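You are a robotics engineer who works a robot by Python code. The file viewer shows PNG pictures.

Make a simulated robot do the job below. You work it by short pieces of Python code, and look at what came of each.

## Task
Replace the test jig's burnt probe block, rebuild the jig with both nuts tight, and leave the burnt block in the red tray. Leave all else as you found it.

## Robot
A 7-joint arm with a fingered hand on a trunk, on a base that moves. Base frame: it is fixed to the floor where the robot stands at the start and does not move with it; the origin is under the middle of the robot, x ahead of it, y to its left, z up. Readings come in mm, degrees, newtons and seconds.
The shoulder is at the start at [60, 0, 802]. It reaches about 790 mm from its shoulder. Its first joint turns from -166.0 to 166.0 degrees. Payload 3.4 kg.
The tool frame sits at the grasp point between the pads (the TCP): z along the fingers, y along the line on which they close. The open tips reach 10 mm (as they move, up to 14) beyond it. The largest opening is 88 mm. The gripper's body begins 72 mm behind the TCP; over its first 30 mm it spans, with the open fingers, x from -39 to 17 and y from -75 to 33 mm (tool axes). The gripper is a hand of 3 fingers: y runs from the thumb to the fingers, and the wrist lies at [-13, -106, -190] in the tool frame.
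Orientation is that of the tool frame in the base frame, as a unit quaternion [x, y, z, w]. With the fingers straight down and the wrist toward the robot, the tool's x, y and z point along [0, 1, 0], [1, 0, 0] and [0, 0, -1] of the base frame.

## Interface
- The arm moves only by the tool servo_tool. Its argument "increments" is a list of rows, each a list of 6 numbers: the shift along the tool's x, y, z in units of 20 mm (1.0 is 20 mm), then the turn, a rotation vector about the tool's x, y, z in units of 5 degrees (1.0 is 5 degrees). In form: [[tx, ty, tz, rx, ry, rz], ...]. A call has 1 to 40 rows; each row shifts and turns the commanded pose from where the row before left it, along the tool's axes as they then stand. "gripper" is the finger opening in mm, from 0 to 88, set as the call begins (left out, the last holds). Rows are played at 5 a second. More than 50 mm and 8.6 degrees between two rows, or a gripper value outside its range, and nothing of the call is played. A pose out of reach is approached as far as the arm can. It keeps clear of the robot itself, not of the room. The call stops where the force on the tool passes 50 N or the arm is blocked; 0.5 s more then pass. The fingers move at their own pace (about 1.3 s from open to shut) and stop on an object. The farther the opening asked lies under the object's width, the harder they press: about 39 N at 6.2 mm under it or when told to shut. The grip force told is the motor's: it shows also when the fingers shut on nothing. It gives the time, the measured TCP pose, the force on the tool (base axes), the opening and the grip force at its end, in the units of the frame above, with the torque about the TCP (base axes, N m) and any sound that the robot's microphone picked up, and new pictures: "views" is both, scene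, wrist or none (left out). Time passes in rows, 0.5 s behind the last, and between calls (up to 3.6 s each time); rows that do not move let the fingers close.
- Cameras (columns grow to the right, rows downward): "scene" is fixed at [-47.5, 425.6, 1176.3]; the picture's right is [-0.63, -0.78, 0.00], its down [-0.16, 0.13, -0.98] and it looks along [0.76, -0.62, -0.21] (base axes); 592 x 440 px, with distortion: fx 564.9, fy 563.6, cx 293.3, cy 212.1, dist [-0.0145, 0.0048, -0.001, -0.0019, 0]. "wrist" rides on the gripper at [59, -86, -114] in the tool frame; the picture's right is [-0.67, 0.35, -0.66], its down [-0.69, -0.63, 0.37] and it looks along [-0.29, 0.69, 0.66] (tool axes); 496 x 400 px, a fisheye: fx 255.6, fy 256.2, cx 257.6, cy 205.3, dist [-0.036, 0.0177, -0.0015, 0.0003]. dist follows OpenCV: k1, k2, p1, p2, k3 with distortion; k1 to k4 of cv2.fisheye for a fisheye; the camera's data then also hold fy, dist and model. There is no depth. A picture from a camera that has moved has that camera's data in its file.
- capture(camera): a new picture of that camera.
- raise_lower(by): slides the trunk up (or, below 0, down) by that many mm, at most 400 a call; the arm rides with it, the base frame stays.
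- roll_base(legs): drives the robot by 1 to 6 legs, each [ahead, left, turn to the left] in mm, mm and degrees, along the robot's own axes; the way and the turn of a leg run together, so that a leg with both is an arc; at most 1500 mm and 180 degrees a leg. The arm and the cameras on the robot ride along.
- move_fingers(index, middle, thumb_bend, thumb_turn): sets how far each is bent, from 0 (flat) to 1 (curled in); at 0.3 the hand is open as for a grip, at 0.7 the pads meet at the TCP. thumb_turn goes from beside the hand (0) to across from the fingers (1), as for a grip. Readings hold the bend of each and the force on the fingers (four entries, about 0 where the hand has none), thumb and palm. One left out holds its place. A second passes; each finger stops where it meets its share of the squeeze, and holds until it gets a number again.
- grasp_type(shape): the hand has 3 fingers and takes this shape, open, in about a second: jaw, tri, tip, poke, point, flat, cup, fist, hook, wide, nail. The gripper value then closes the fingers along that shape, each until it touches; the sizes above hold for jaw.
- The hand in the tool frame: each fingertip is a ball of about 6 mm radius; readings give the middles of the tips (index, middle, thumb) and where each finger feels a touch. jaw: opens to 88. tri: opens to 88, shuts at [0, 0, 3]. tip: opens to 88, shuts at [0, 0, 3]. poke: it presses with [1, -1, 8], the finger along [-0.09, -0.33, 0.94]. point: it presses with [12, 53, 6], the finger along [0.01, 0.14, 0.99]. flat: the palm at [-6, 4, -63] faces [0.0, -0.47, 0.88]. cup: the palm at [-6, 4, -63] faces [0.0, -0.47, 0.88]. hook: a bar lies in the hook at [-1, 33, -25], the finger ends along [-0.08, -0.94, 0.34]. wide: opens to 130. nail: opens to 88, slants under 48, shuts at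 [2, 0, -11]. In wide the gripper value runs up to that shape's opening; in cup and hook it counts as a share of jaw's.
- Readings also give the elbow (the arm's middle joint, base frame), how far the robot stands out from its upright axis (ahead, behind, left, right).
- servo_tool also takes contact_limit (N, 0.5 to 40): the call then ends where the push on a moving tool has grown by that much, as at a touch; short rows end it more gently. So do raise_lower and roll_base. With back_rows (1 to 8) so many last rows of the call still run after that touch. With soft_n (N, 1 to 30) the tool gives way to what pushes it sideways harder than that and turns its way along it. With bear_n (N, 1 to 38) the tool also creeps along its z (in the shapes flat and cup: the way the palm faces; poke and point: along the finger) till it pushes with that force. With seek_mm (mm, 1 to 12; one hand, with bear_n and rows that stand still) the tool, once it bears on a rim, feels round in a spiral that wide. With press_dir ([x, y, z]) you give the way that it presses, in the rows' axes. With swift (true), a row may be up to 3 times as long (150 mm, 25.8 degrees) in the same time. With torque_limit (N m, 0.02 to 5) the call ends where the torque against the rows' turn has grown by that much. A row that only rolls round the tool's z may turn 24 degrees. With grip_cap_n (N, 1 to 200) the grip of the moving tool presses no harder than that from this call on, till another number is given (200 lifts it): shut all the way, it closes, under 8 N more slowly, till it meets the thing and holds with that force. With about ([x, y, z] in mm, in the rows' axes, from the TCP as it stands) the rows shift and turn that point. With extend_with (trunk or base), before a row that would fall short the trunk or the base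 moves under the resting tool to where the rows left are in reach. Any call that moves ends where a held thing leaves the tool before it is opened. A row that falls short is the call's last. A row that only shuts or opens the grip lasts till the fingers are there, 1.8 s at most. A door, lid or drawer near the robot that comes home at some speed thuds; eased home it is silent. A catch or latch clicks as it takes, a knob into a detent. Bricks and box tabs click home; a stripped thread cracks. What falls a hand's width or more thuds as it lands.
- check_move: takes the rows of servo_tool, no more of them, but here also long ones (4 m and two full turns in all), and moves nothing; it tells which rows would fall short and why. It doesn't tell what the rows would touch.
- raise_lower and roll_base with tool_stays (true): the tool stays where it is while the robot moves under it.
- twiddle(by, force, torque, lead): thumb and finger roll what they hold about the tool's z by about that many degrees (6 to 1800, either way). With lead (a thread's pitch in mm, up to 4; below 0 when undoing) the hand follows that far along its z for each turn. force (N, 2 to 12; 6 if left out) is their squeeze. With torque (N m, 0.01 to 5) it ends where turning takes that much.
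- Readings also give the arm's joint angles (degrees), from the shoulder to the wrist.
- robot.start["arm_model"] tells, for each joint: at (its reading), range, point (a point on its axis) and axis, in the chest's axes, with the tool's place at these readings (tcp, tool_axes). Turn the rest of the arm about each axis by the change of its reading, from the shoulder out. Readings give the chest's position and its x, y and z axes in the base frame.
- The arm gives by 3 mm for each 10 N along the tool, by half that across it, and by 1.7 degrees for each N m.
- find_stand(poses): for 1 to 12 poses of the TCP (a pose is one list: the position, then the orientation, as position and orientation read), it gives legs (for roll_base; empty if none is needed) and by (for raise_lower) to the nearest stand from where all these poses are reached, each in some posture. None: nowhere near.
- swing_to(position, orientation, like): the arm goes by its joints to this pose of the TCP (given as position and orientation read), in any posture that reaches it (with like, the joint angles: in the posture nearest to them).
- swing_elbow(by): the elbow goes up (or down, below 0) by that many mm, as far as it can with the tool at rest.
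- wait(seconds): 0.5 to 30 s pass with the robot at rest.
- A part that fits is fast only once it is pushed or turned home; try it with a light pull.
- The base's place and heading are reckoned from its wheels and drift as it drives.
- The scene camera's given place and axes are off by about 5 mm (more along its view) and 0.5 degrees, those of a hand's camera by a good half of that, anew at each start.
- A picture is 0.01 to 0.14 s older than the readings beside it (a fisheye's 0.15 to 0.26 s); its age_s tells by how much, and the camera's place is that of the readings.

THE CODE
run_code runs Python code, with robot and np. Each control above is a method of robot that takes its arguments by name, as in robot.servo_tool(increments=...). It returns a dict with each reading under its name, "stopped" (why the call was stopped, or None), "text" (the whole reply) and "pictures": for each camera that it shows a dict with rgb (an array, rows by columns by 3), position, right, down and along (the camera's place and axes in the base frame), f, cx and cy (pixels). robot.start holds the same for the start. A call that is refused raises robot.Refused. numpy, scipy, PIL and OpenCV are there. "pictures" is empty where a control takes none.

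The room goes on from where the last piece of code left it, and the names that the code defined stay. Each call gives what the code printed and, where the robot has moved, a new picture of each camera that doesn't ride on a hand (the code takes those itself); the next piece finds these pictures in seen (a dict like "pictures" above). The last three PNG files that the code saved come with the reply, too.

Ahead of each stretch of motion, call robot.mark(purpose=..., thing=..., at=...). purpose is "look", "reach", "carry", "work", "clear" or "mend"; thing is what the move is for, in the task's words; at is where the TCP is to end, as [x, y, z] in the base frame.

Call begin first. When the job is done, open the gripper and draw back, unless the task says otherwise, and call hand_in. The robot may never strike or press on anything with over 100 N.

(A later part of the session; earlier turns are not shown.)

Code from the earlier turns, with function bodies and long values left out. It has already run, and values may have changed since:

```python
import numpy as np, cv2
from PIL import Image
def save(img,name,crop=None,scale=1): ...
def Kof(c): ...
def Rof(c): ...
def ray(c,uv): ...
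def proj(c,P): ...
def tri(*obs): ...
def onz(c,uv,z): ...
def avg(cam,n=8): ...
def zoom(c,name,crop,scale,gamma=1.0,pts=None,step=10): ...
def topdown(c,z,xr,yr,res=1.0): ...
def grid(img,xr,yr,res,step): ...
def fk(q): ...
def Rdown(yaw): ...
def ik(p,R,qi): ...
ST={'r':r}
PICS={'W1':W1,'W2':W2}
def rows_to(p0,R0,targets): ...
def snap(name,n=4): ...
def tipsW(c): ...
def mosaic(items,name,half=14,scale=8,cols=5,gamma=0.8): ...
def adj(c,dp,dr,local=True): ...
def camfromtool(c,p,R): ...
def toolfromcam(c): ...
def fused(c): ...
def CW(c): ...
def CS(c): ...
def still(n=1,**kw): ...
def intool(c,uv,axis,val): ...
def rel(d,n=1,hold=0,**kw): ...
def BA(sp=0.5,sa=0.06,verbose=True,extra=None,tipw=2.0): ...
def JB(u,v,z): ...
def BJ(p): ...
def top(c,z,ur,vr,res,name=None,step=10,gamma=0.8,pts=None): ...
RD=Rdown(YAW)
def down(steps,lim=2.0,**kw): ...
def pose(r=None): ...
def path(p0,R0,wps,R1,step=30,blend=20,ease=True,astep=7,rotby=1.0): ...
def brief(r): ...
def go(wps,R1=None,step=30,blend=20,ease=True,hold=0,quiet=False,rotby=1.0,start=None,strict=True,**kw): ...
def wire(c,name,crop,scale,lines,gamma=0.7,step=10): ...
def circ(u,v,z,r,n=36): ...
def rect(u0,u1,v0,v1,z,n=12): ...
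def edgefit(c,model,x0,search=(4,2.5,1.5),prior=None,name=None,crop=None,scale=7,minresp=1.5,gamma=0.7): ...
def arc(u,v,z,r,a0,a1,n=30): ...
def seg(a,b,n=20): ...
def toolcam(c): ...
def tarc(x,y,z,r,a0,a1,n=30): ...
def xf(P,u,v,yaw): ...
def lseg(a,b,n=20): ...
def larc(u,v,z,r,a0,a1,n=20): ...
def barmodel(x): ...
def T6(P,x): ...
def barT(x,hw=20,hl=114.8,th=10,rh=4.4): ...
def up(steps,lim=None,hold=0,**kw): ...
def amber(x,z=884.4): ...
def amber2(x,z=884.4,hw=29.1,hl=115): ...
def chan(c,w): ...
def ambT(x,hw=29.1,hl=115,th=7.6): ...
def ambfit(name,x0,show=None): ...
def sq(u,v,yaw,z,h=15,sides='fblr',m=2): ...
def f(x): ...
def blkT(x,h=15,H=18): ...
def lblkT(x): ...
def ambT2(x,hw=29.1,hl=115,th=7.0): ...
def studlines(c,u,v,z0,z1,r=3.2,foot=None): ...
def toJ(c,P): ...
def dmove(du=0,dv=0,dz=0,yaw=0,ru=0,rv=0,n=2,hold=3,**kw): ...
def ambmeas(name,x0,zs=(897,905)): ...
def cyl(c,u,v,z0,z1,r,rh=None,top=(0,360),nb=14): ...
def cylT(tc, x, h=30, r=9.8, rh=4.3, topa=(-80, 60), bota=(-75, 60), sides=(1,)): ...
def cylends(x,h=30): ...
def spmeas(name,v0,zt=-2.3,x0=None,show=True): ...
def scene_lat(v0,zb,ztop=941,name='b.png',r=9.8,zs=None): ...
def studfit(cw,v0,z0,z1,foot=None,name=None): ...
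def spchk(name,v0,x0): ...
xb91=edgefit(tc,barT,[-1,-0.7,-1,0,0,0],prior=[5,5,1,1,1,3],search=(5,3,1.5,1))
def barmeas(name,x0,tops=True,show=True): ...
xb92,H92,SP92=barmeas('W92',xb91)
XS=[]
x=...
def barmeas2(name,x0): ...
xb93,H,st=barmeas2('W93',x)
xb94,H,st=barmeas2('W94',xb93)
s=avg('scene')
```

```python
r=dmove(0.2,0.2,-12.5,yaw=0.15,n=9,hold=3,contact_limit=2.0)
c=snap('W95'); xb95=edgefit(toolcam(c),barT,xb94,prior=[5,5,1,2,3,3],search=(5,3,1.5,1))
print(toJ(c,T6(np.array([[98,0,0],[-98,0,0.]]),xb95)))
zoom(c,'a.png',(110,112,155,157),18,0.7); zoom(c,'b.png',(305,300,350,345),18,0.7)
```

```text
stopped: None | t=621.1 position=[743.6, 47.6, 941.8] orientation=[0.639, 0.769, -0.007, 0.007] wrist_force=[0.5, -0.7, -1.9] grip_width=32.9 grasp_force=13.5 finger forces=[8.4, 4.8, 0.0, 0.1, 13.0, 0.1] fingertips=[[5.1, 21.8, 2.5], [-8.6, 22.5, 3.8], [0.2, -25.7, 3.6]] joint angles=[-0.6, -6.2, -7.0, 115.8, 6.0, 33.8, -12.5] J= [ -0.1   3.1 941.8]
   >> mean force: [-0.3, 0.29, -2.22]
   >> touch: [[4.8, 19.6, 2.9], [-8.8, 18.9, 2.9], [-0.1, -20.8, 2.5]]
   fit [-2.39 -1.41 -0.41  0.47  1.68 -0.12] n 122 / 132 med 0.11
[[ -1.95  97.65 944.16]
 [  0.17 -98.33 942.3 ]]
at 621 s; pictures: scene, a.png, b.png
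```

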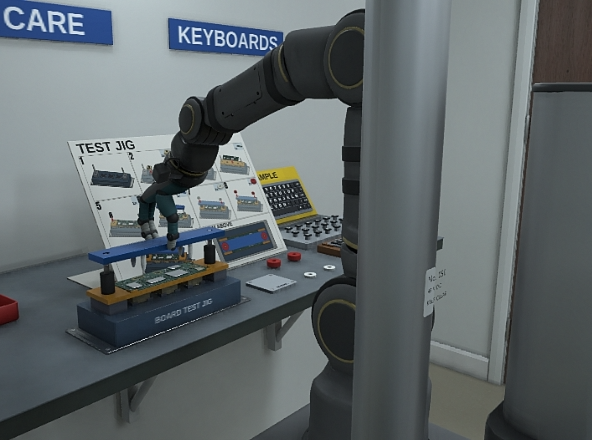

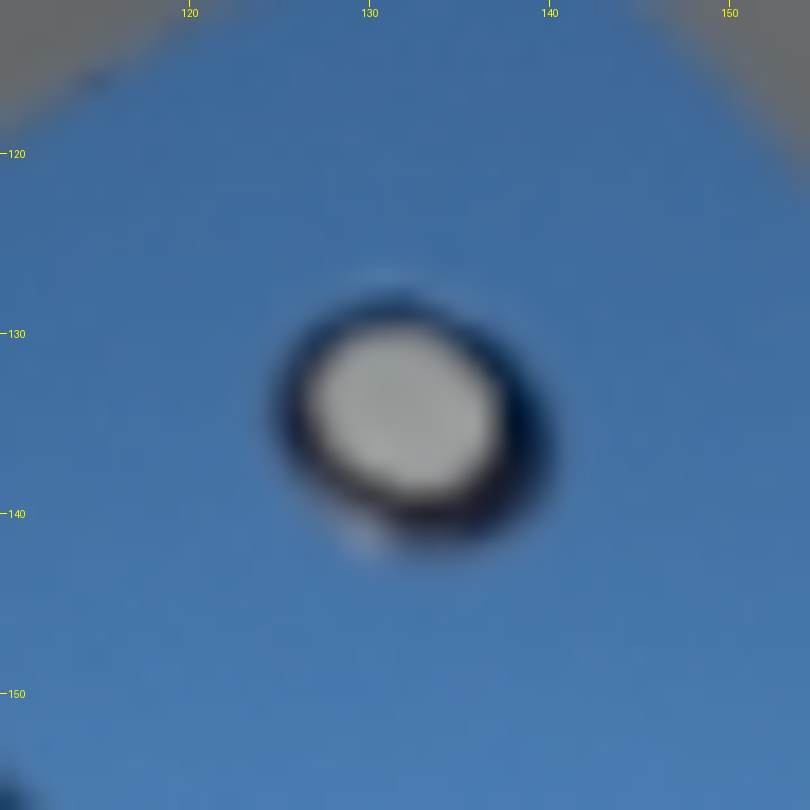

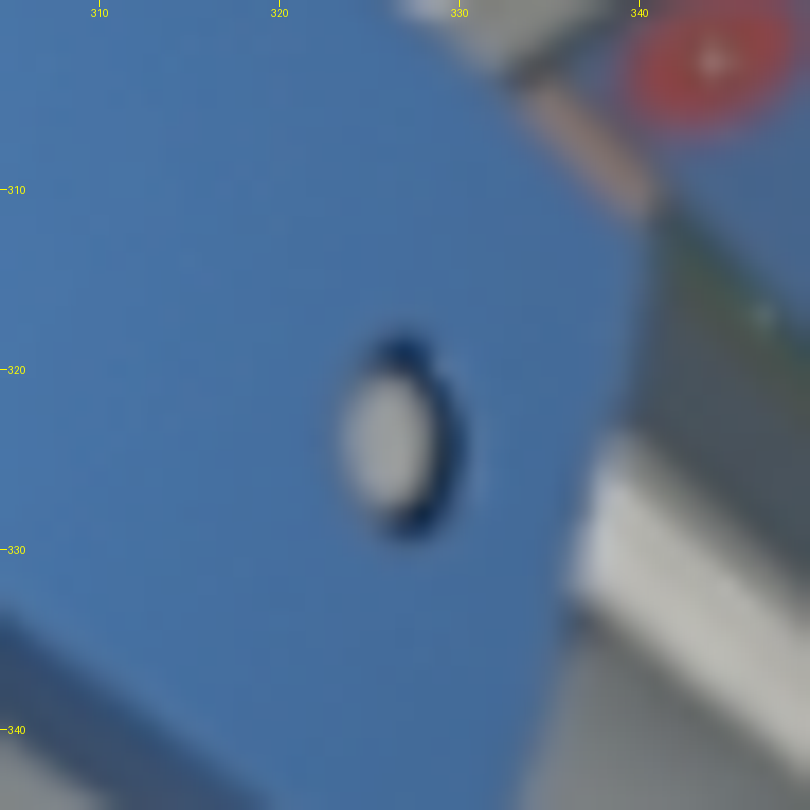

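```python
r=dmove(0.0,0.4,-3,n=2,hold=0,contact_limit=3.0)
if not r['stopped']:
    r=dmove(0.0,0.1,-19,n=13,hold=3,contact_limit=3.5)
r=robot.wait(seconds=0.5); ST['r']=r; brief(r)
c=snap('W96'); xb96=edgefit(toolcam(c),barT,xb95,prior=[5,5,1,2,3,3],search=(5,3,1.5,1))
print(toJ(c,T6(np.array([[98,0,0],[-98,0,0.]]),xb96)))
wire(toolcam(c),'a.png',(40,80,380,390),3.3,barT(xb96))
s=avg('scene'); PICS['S96']=s; zoom(s,'b.png',(70,225,245,335),6.5,0.8)
```

```text
stopped: None | t=621.9 position=[744.5, 47.6, 941.0] orientation=[0.639, 0.769, -0.008, 0.006] wrist_force=[-0.1, 0.2, -2.1] grip_width=32.9 grasp_force=14.0 finger forces=[8.3, 4.9, 0.1, 0.1, 13.1, 0.0] fingertips=[[5.1, 21.8, 2.5], [-8.6, 22.5, 3.8], [0.2, -25.7, 3.6]] joint angles=[-0.7, -6.0, -6.9, 116.0, 5.9, 33.5, -12.3] J= [  0.8   2.9 941. ]
   >> touch: [[4.9, 19.3, 4.1], [-8.9, 18.2, 3.7], [-0.1, -21.2, 2.9]]
stopped: stopped in row 14: the force on the tool changed by as much as was asked; the commanded pose now lies on the row's line, as far along as the tool got | t=625.1 position=[746.4, 46.5, 923.7] orientation=[0.639, 0.769, -0.007, 0.007] wrist_force=[-0.5, -0.3, -0.9] grip_width=32.5 grasp_force=14.3 finger forces=[7.7, 5.3, 0.0, 0.0, 13.1, 0.0] fingertips=[[6.2, 21.6, 3.9], [-10.0, 23.5, 3.0], [0.2, -25.7, 3.6]] joint angles=[-0.7, -4.9, -7.3, 118.1, 7.0, 30.3, -13.6] J= [  2.5   1.5 923.7]
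   >> touch: [[6.2, 19.1, 4.4], [-9.8, 20.0, 3.5], [0.7, -20.9, 3.0]]
stopped: None | t=625.6 position=[746.4, 46.5, 923.7] orientation=[0.639, 0.769, -0.007, 0.007] wrist_force=[-0.8, 0.0, -1.4] grip_width=32.5 grasp_force=14.0 finger forces=[7.7, 5.3, 0.0, 0.0, 13.1, 0.0] fingertips=[[6.2, 21.6, 3.9], [-10.0, 23.5, 3.0], [0.2, -25.7, 3.6]] joint angles=[-0.7, -4.9, -7.3, 118.1, 7.0, 30.3, -13.6] J= [  2.5   1.5 923.7]
   >> mean force: [-0.23, 0.11, -1.43]
   >> touch: [[5.8, 18.5, 4.3], [-9.6, 18.4, 3.1], [-0.5, -20.9, 3.2]]
   fit [-2.01 -1.17 -0.17  0.15  1.29  0.06] n 113 / 132 med 0.1
[[ -0.07  97.   924.62]
 [  1.52 -98.99 924.  ]]
at 626 s; pictures: scene, a.png, b.png
```

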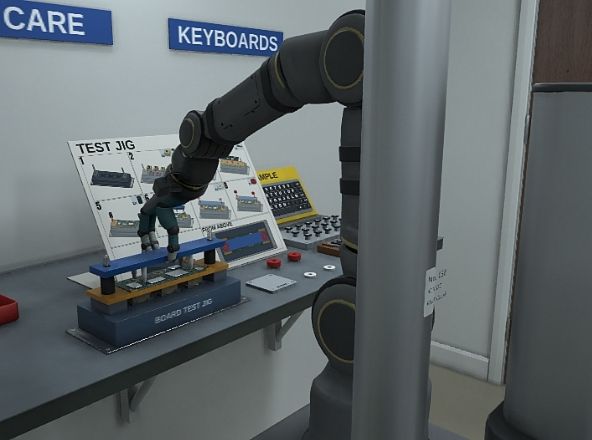

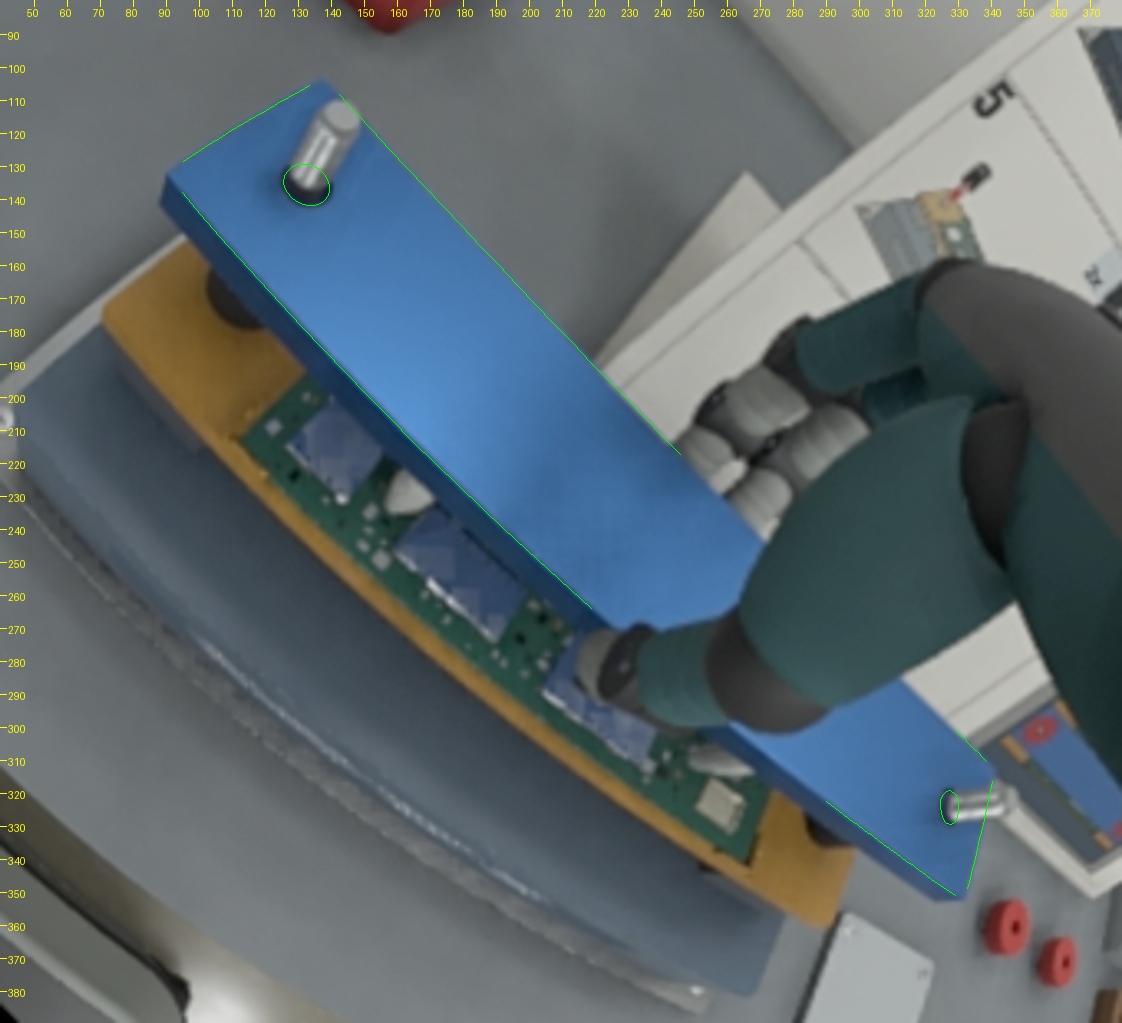

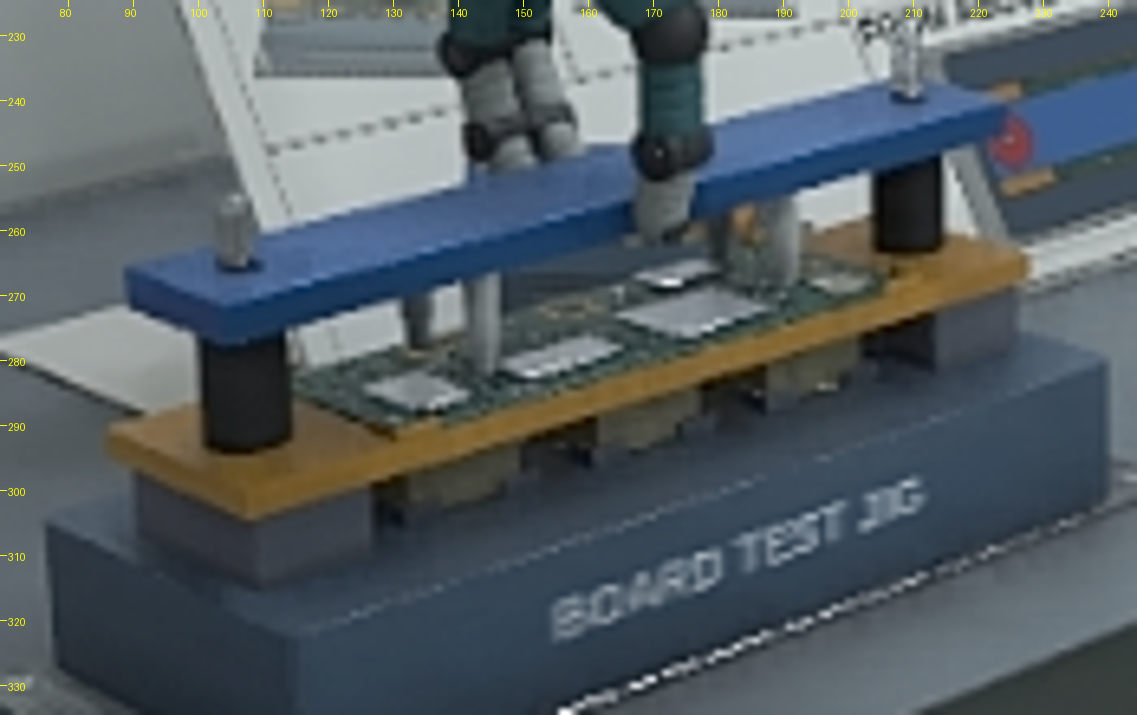

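```python
robot.mark(purpose='clear',thing='blue bar',at=JB(2,1,950).tolist())
r=robot.grasp_type(shape='nail'); ST['r']=r; brief(r)
p,R=pose(); j=BJ(p)
r=go([JB(j[0],j[1],950)],R,step=15,ease=False,strict=False)
robot.mark(purpose='reach',thing='right washer',at=JB(-52.2,-306.8,816).tolist())
r=go([JB(0,-15,985),JB(-45,-260,975),JB(-52.2,-306.8,900),JB(-52.2,-306.8,836)],RD,step=30,blend=35,hold=5,gripper=31,grip_cap_n=5)
c=snap('W97'); cw=CW(c)
xw=edgefit(cw,lambda x:cyl(cw,x[0],x[1],x[2],x[2]+5,x[3],x[4]),[-52.5,-306,819.7,12,4.3],prior=[5,5,0.3,1,1],search=(5,3,2,1.5),name='c.png')
zoom(c,'a.png',(100,130,400,390),3.6,0.7)
s=avg('scene'); PICS['S97']=s; zoom(s,'b.png',(70,225,345,335),4,0.8)
```

```text
stopped: None | t=626.5 position=[742.4, 46.3, 924.6] orientation=[0.639, 0.769, -0.007, 0.007] wrist_force=[0.2, -0.3, 0.8] grip_width=77.9 grasp_force=0.1 finger forces=[0.0, 0.0, 0.0, 0.0, 0.0, 0.0] fingertips=[[1.4, 46.6, 3.5], [-8.6, -3.3, -36.7], [0.5, -47.1, 2.1]] joint angles=[-0.8, -5.1, -7.3, 118.3, 7.1, 30.3, -13.7] J= [ -1.5   2.  924.6]
stopped: None | t=628.3 position=[746.5, 47.4, 948.8] orientation=[0.639, 0.769, -0.007, 0.007] wrist_force=[-0.1, 0.4, 0.0] grip_width=78.7 grasp_force=0.1 finger forces=[0.1, 0.0, 0.0, 0.1, 0.1, 0.0] fingertips=[[0.4, 46.7, 3.0], [-6.9, -2.6, -38.9], [-0.4, -50.3, 0.2]] joint angles=[-0.6, -6.1, -7.0, 114.6, 5.9, 35.0, -12.3] J= [  2.8   2.4 948.8]
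   err [ 3.8  0.5 -1.3] ang [-0.01  0.01  0.  ] J [  3.4   1.5 948.7]
stopped: None | t=633.0 position=[744.6, -266.1, 835.4] orientation=[0.643, 0.766, 0.0, 0.0] wrist_force=[-0.2, -0.5, -0.2] grip_width=30.7 grasp_force=0.0 finger forces=[0.0, 0.1, 0.0, 0.0, 0.1, 0.0] fingertips=[[1.1, 22.0, -10.1], [-8.0, -3.5, -40.5], [1.3, -22.6, -10.8]] joint angles=[32.4, 29.8, -26.5, 93.9, 58.9, 51.3, -90.2] J= [ -53.7 -306.   835.4]
   >> mean force: [0.0, 0.03, -0.18]
   err [-1.3  0.5 -0.3] ang [ 0.04  0.04 -0.06] J [ -53.4 -306.1  835.7]
   fit [ -51.64 -306.75  819.68   11.91    4.24] n 40 / 48 med 0.1
at 633 s; pictures: scene, c.png, a.png, b.png
```

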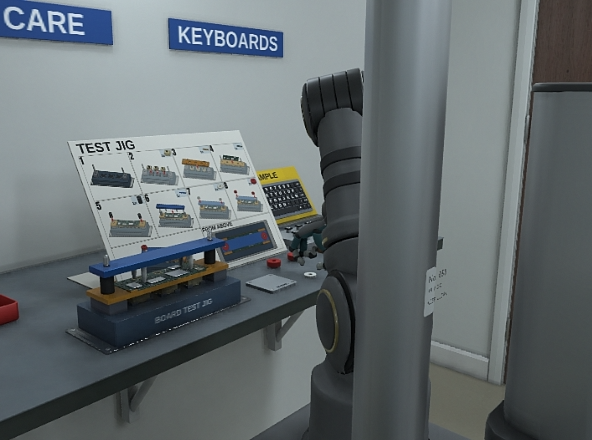

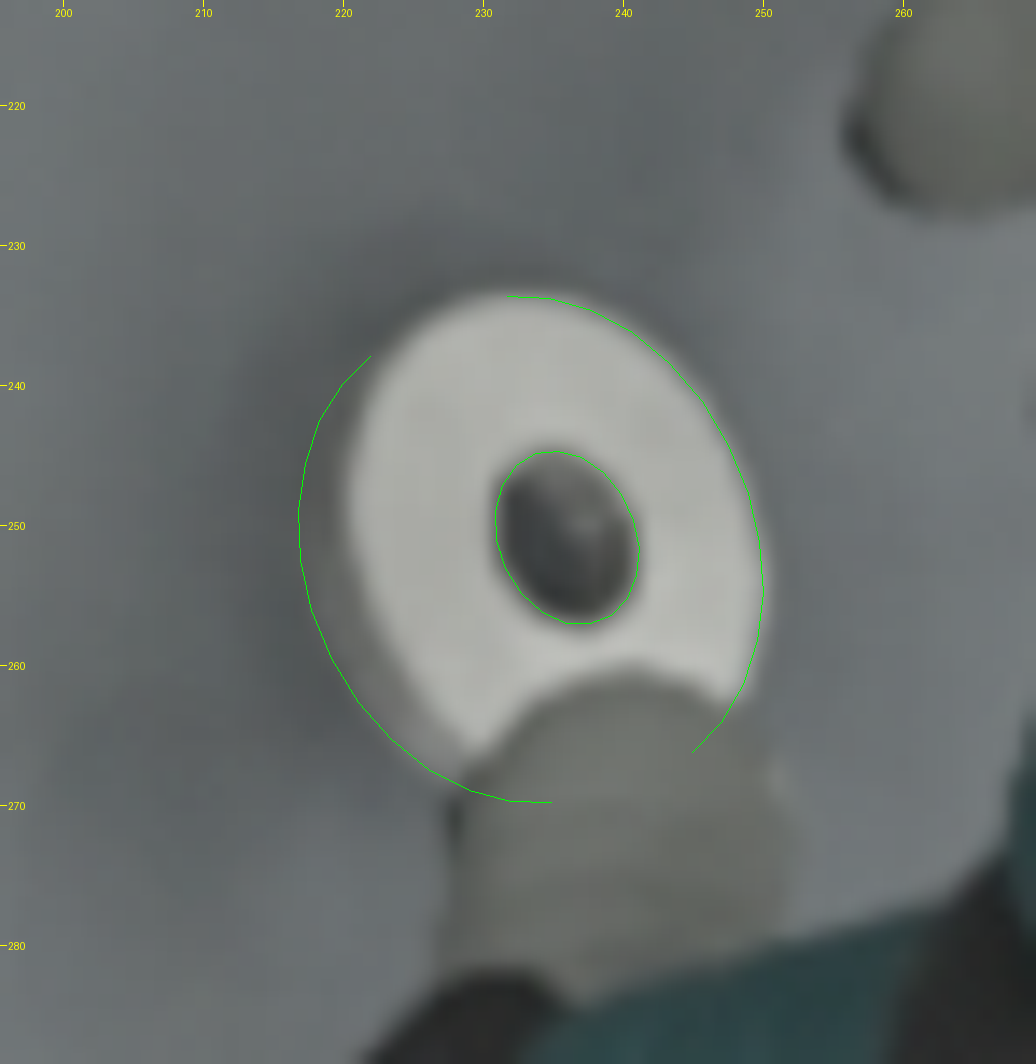

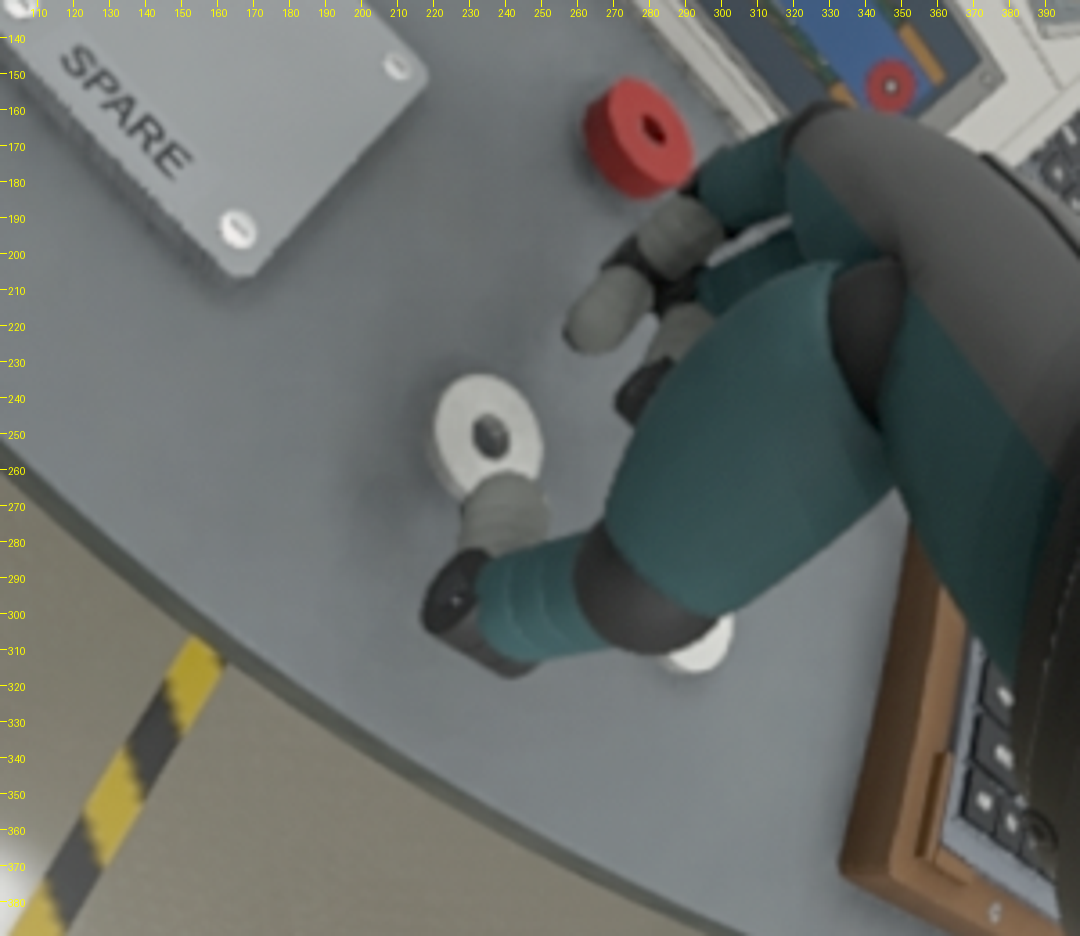

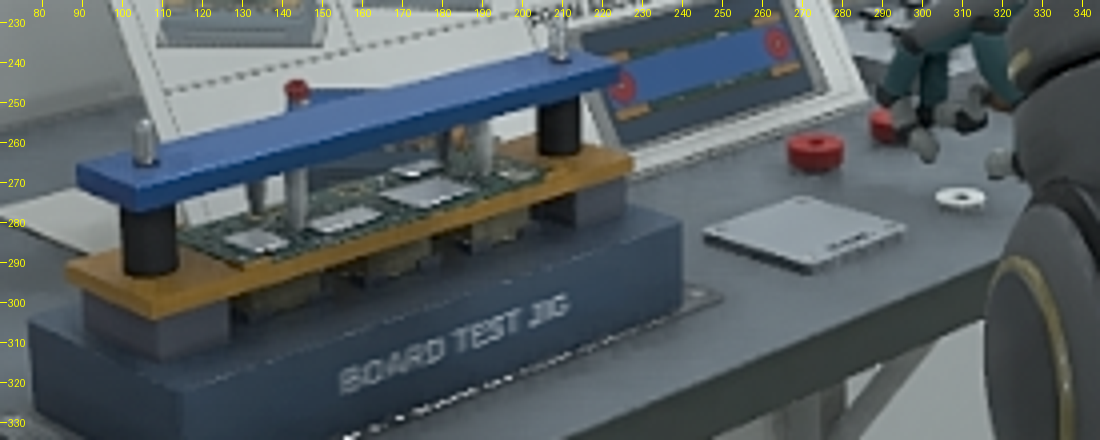

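```python
d=np.abs(PICS['S97']['rgb'].astype(float)-PICS['S']['rgb'].astype(float)).mean(-1)
Image.fromarray(np.clip(d*4,0,255).astype(np.uint8)).crop((70,225,245,335)).resize((1050,660),Image.BICUBIC).save('d.png')
dmove(1.8,-1.2,-11,n=3,hold=2)
c=snap('W98'); cw=CW(c)
xw=edgefit(cw,lambda x:[arc(x[0],x[1],824.7,x[2],0,360),arc(x[0],x[1],824.7,11.9,30,150)],[xw[0],xw[1],4.3],search=(4,2,1.5),name='c.png')
p,R=fused(c); print('washer in tool',(R.T@(JB(xw[0],xw[1],824.7)-p)).round(2))
```

```text
stopped: None | t=634.1 position=[746.0, -265.5, 822.5] orientation=[0.643, 0.766, 0.0, 0.0] wrist_force=[0.4, -0.1, 0.9] grip_width=30.7 grasp_force=0.1 finger forces=[0.1, 0.0, 0.0, 0.0, 0.0, 0.1] fingertips=[[1.1, 22.0, -10.1], [-8.0, -3.5, -40.5], [1.3, -22.6, -10.8]] joint angles=[33.2, 31.4, -25.6, 94.0, 60.3, 50.3, -91.9] J= [ -52.2 -305.7  822.5]
   >> mean force: [-0.03, 0.4, 0.13]
   fit [ -53.56 -304.9     4.19] n 60 / 60 med 0.11
washer in tool [ 2.22 -1.38 -2.38]
at 634 s; pictures: scene, d.png, c.png
```

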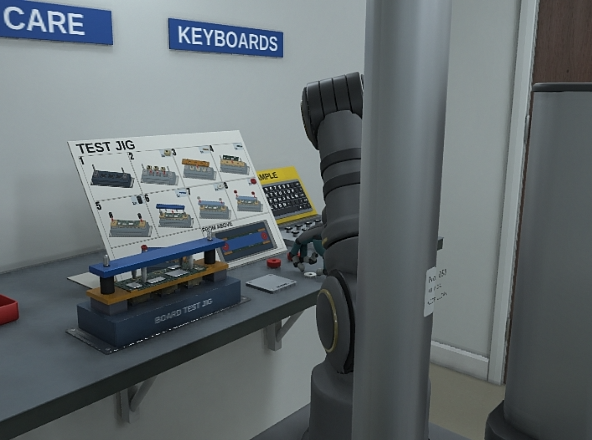

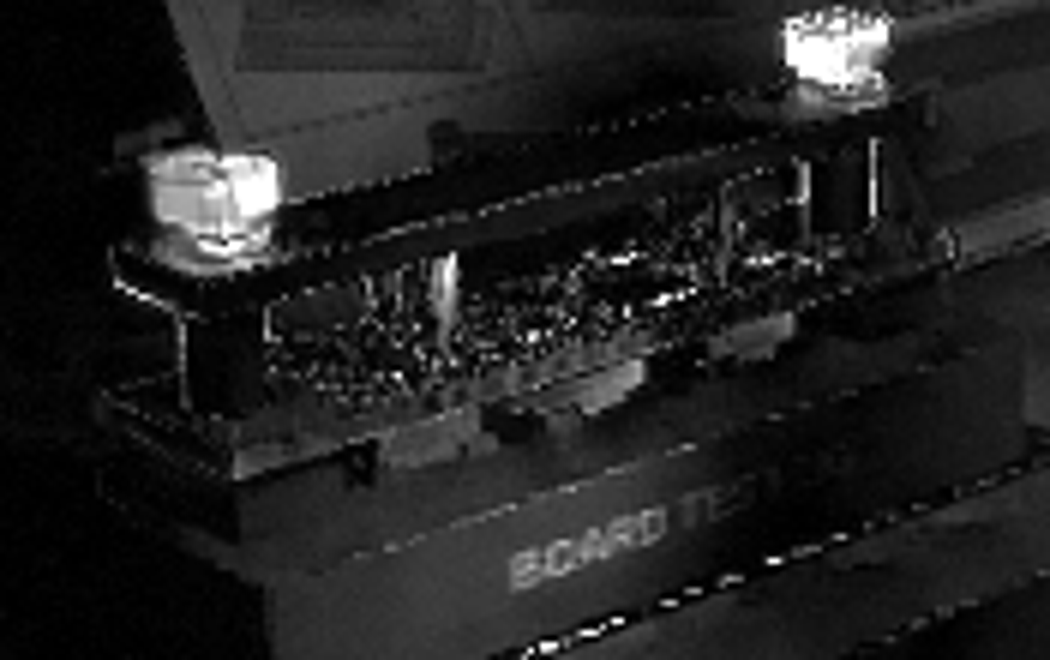

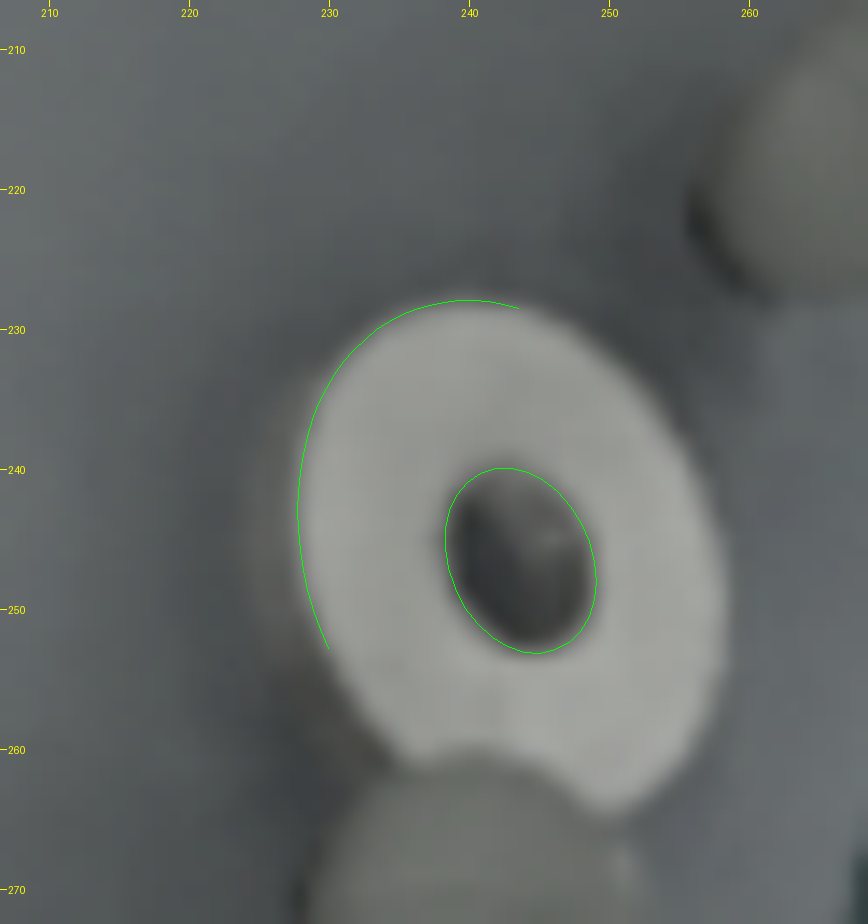

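```python
r=down([2,2,1.5,1.5,1,1,1,1,1],lim=2.0)
r=still(2)
def washT(name,x0,zt=-9.2,pz=0.02,show=None):
    c=snap(name); tc=toolcam(c)
    def m(x): return [T6(P,np.r_[x[:5],0]) for P in [tarc(0,0,0,4.25,0,360,24),tarc(0,0,0,11.9,-20,50,12),tarc(0,0,0,11.9,125,190,12)]]
    x=edgefit(tc,m,[x0[0],x0[1],zt,0,0],prior=[3,3,pz,3,3],search=(4,2.5,1.5,1),name=show); return x
xw99=washT('W99',[0.8,-0.3],show='a.png')
if abs(xw99[0]-0.8)<1.3 and abs(xw99[1])<2:
    r=still(3,gripper=0,grip_cap_n=5,bear_n=3)
    xw100=washT('W100',xw99,show='b.png')
```

```text
stopped: stopped in row 8: the force on the tool changed by as much as was asked; the commanded pose now lies on the row's line, as far along as the tool got | t=636.1 position=[746.0, -266.4, 815.5] orientation=[0.643, 0.766, 0.0, -0.001] wrist_force=[0.5, -0.7, 1.5] grip_width=31.1 grasp_force=0.0 finger forces=[1.3, 0.0, 0.0, 0.0, 0.0, 0.1] fingertips=[[0.2, 20.9, -10.7], [-8.0, -3.5, -40.5], [1.3, -22.6, -10.8]] joint angles=[33.6, 32.1, -25.0, 94.4, 61.1, 49.6, -92.9] J= [ -52.4 -306.6  815.5]
   >> touch: [[3.4, 19.2, -4.7], -, -]
stopped: None | t=636.6 position=[747.1, -267.5, 816.5] orientation=[0.643, 0.766, 0.0, -0.001] wrist_force=[0.8, 0.3, 0.7] grip_width=31.0 grasp_force=0.1 finger forces=[0.9, 0.0, 0.1, 0.0, 0.0, 0.0] fingertips=[[0.2, 20.9, -10.7], [-8.0, -3.5, -40.5], [1.3, -22.6, -10.8]] joint angles=[33.6, 32.2, -25.0, 94.1, 61.1, 49.7, -92.8] J= [ -51.5 -307.8  816.5]
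   >> mean force: [0.22, 0.15, 1.24]
   >> touch: [[3.7, 18.4, -4.2], -, -]
   fit [ 0.97 -0.44 -9.2   0.09 -0.51] n 48 / 48 med 0.1
stopped: None | t=638.7 position=[747.1, -267.6, 816.0] orientation=[0.643, 0.766, 0.0, 0.0] wrist_force=[-1.8, -1.2, 2.9] grip_width=19.3 grasp_force=5.4 finger forces=[5.0, 0.0, 0.1, 0.0, 6.4, 0.0] fingertips=[[2.5, 14.8, -10.8], [-8.0, -2.9, -48.2], [2.4, -16.8, -12.2]] joint angles=[33.6, 32.3, -25.0, 94.1, 61.1, 49.6, -92.9] J= [ -51.5 -307.9  816. ]
   >> mean force: [-1.06, -1.2, 3.74]
   >> touch: [[2.4, 10.9, -9.8], -, [1.2, -12.6, -8.5]]
   fit [ 1.4  -1.05 -9.2   0.12 -0.62] n 48 / 48 med 0.09
at 639 s; pictures: scene, a.png, b.png
```

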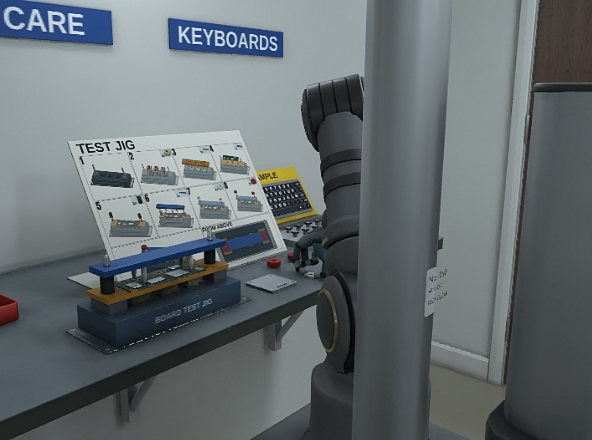

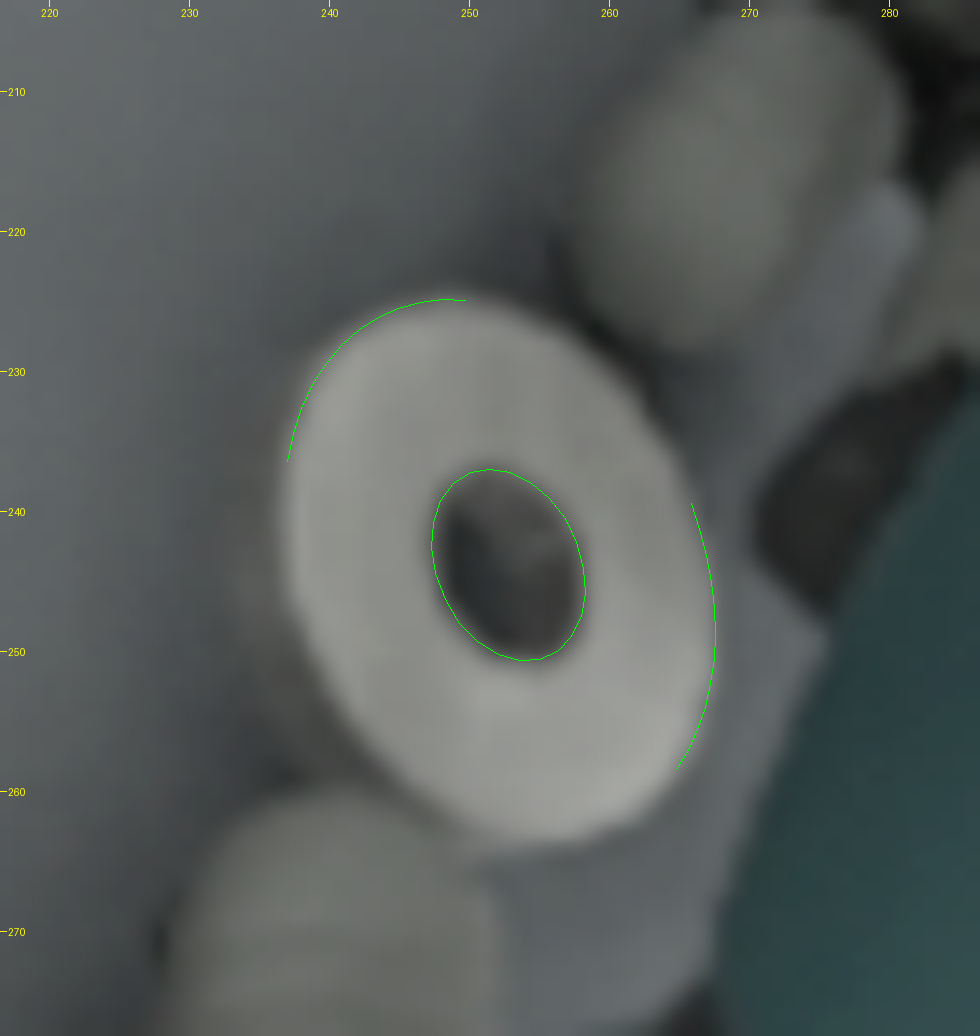

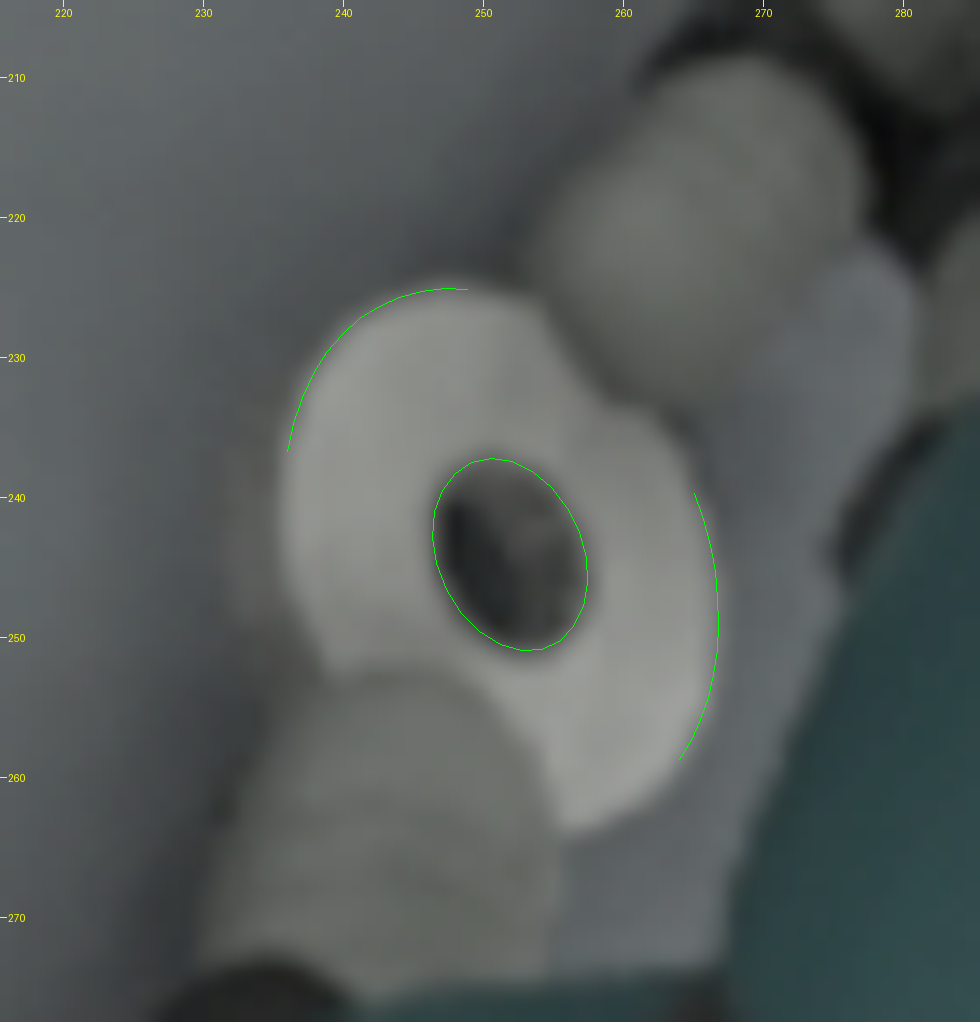

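```python
robot.mark(purpose='carry',thing='right washer',at=JB(1,-99.3,921).tolist())
r=up([4,8,8],hold=1)
xw101=washT('W101',xw100)
assert 17<r['grip_width']<22 and r['grasp_force']>3
r=go([JB(-50,-305,900),JB(-35,-230,975),JB(1.2,-99.2,978),JB(1.2,-99.2,959)],RD,step=24,blend=35,hold=5)
def wmeas(name,v0,x0,tops=True):
    x=washT(name,x0); c=PICS[name]; cw=CW(c); p,R=fused(c)
    E=toJ(c,T6(np.array([[0,0,0],[0,0,5.]]),np.r_[x,0])); L=[T6(P,np.r_[x,0])@R.T+p for P in [tarc(0,0,0,4.25,0,360,24),tarc(0,0,0,11.9,0,360)]]
    print('washer',E.tolist(),'TCP',BJ(p))
    if tops:
        t=edgefit(cw,lambda x:[arc(x[0],x[1],943,x[2],0,360)],[0,v0,3.0],search=(4,2.5,1.5,1)); L.append(arc(t[0],t[1],943,t[2],0,360))
        print('washer-stud',(E[1,:2]-t[:2]).round(2))
    wire(cw,'a.png',(190,205,285,290),11,L)
    return x,E
xw102,E=wmeas('W102',-98,xw101)
s=avg('scene'); zoom(s,'b.png',(180,195,240,255),15,0.8)
```

```text
stopped: None | t=640.1 position=[746.9, -266.0, 834.1] orientation=[0.643, 0.766, 0.0, -0.001] wrist_force=[-0.3, 0.1, -0.2] grip_width=16.6 grasp_force=4.8 finger forces=[4.3, 0.0, 0.0, 0.0, 4.1, 0.0] fingertips=[[1.9, 13.9, -10.0], [-8.0, -2.9, -48.2], [2.0, -16.8, -10.1]] joint angles=[32.8, 30.4, -25.9, 93.1, 58.7, 51.2, -89.7] J= [ -51.4 -306.3  834.1]
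   >> touch: [[0.9, 10.1, -5.1], -, [0.2, -12.1, -4.9]]
   fit [-0.39  0.83 -9.2  14.89  0.86] n 29 / 48 med 0.24
Traceback (most recent call last):
  File "code125", line 4, in <module>
    assert 17<r['grip_width']<22 and r['grasp_force']>3
           ^^^^^^^^^^^^^^^^^^^^^^^^^^^^^^^^^^^^^^^^^^^^
AssertionError
at 640 s; pictures: scene
```

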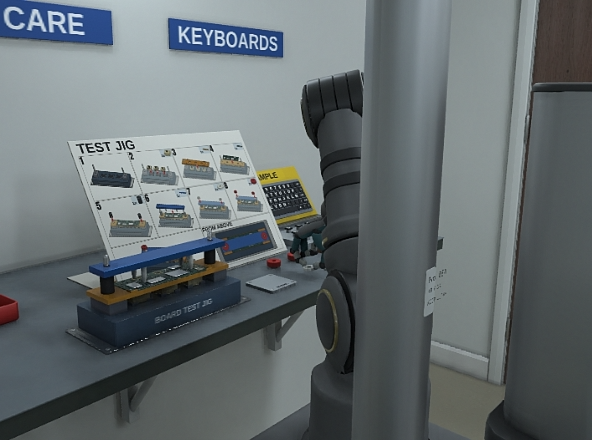

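```python
c=snap('W101b'); zoom(c,'a.png',(205,195,305,295),10,0.7)
s=avg('scene'); zoom(s,'b.png',(280,235,335,290),16,0.8)
for k in PICS:
    if k.startswith('W') and 'tips' in PICS[k]:
        t=PICS[k]['tips']
        if t[0][2]<-6 and t[0][1]<17: print(k,BJ(PICS[k]['pose'][0]),t.tolist())
```

```text
W18 [  0.4 -96.4 920.6] [[1.7, 15.0, -11.0], [-6.9, -3.7, -45.9], [2.5, -17.5, -10.5]]
W19 [  1.1 -95.  950.5] [[2.0, 14.7, -10.2], [-6.9, -3.7, -45.9], [2.5, -17.5, -10.5]]
W22 [ -0.5  98.5 948.5] [[1.7, 15.3, -10.5], [-7.1, -3.2, -44.7], [2.0, -16.6, -10.6]]
W100 [ -51.5 -307.9  816. ] [[2.5, 14.8, -10.8], [-8.0, -2.9, -48.2], [2.4, -16.8, -12.2]]
W101 [ -51.4 -306.3  834.1] [[1.9, 13.9, -10.0], [-8.0, -2.9, -48.2], [2.0, -16.8, -10.1]]
W101b [ -51.4 -306.3  834.1] [[1.9, 13.9, -10.0], [-8.0, -2.9, -48.2], [2.0, -16.8, -10.1]]
at 640 s; pictures: a.png, b.png
```

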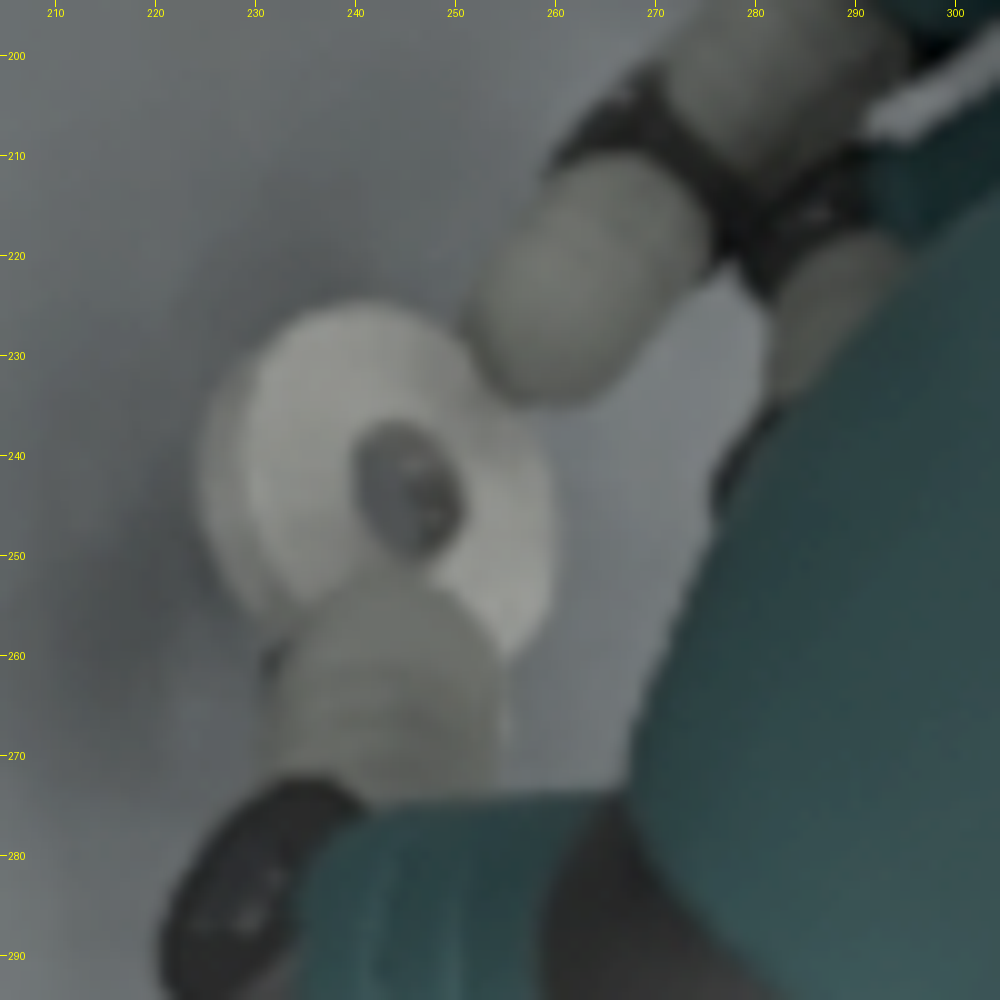

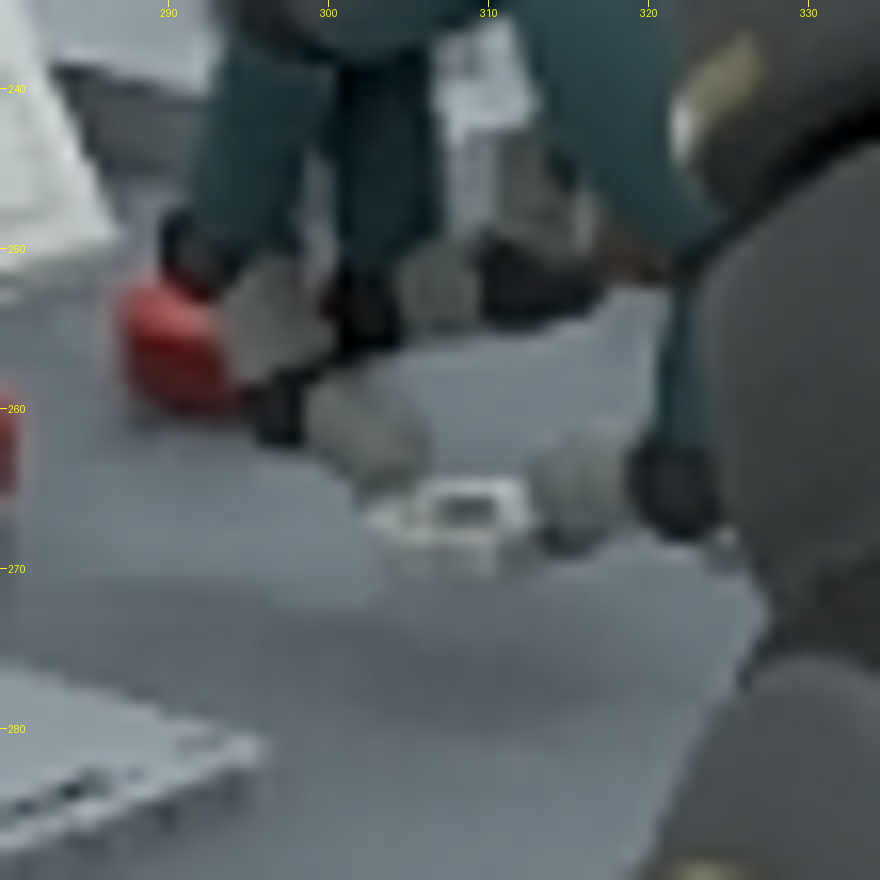

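```python
c=PICS['W101b']; tc=toolcam(c)
def wm(x): return [T6(P,np.r_[x[:5],0]) for P in [tarc(0,0,0,4.25,-60,250,24),tarc(0,0,0,11.9,-50,60,16),tarc(0,0,0,11.9,125,200,12),tarc(0,0,5,11.9,-55,10,12)]]
best=None
x=edgefit(tc,wm,[2.5,-1,-4.5,0,0],prior=[3,3,3,8,8],search=(4,2.5,1.5,1),name='a.png')
zoom(PICS['W19'],'b.png',(205,195,305,295),10,0.7)
zoom(PICS['W22'],'c.png',(205,195,305,295),10,0.7)
```

```text
fit [ 3.74 -1.19 -5.45  1.67 -1.67] n 63 / 64 med 0.1
at 640 s; pictures: a.png, b.png, c.png
```

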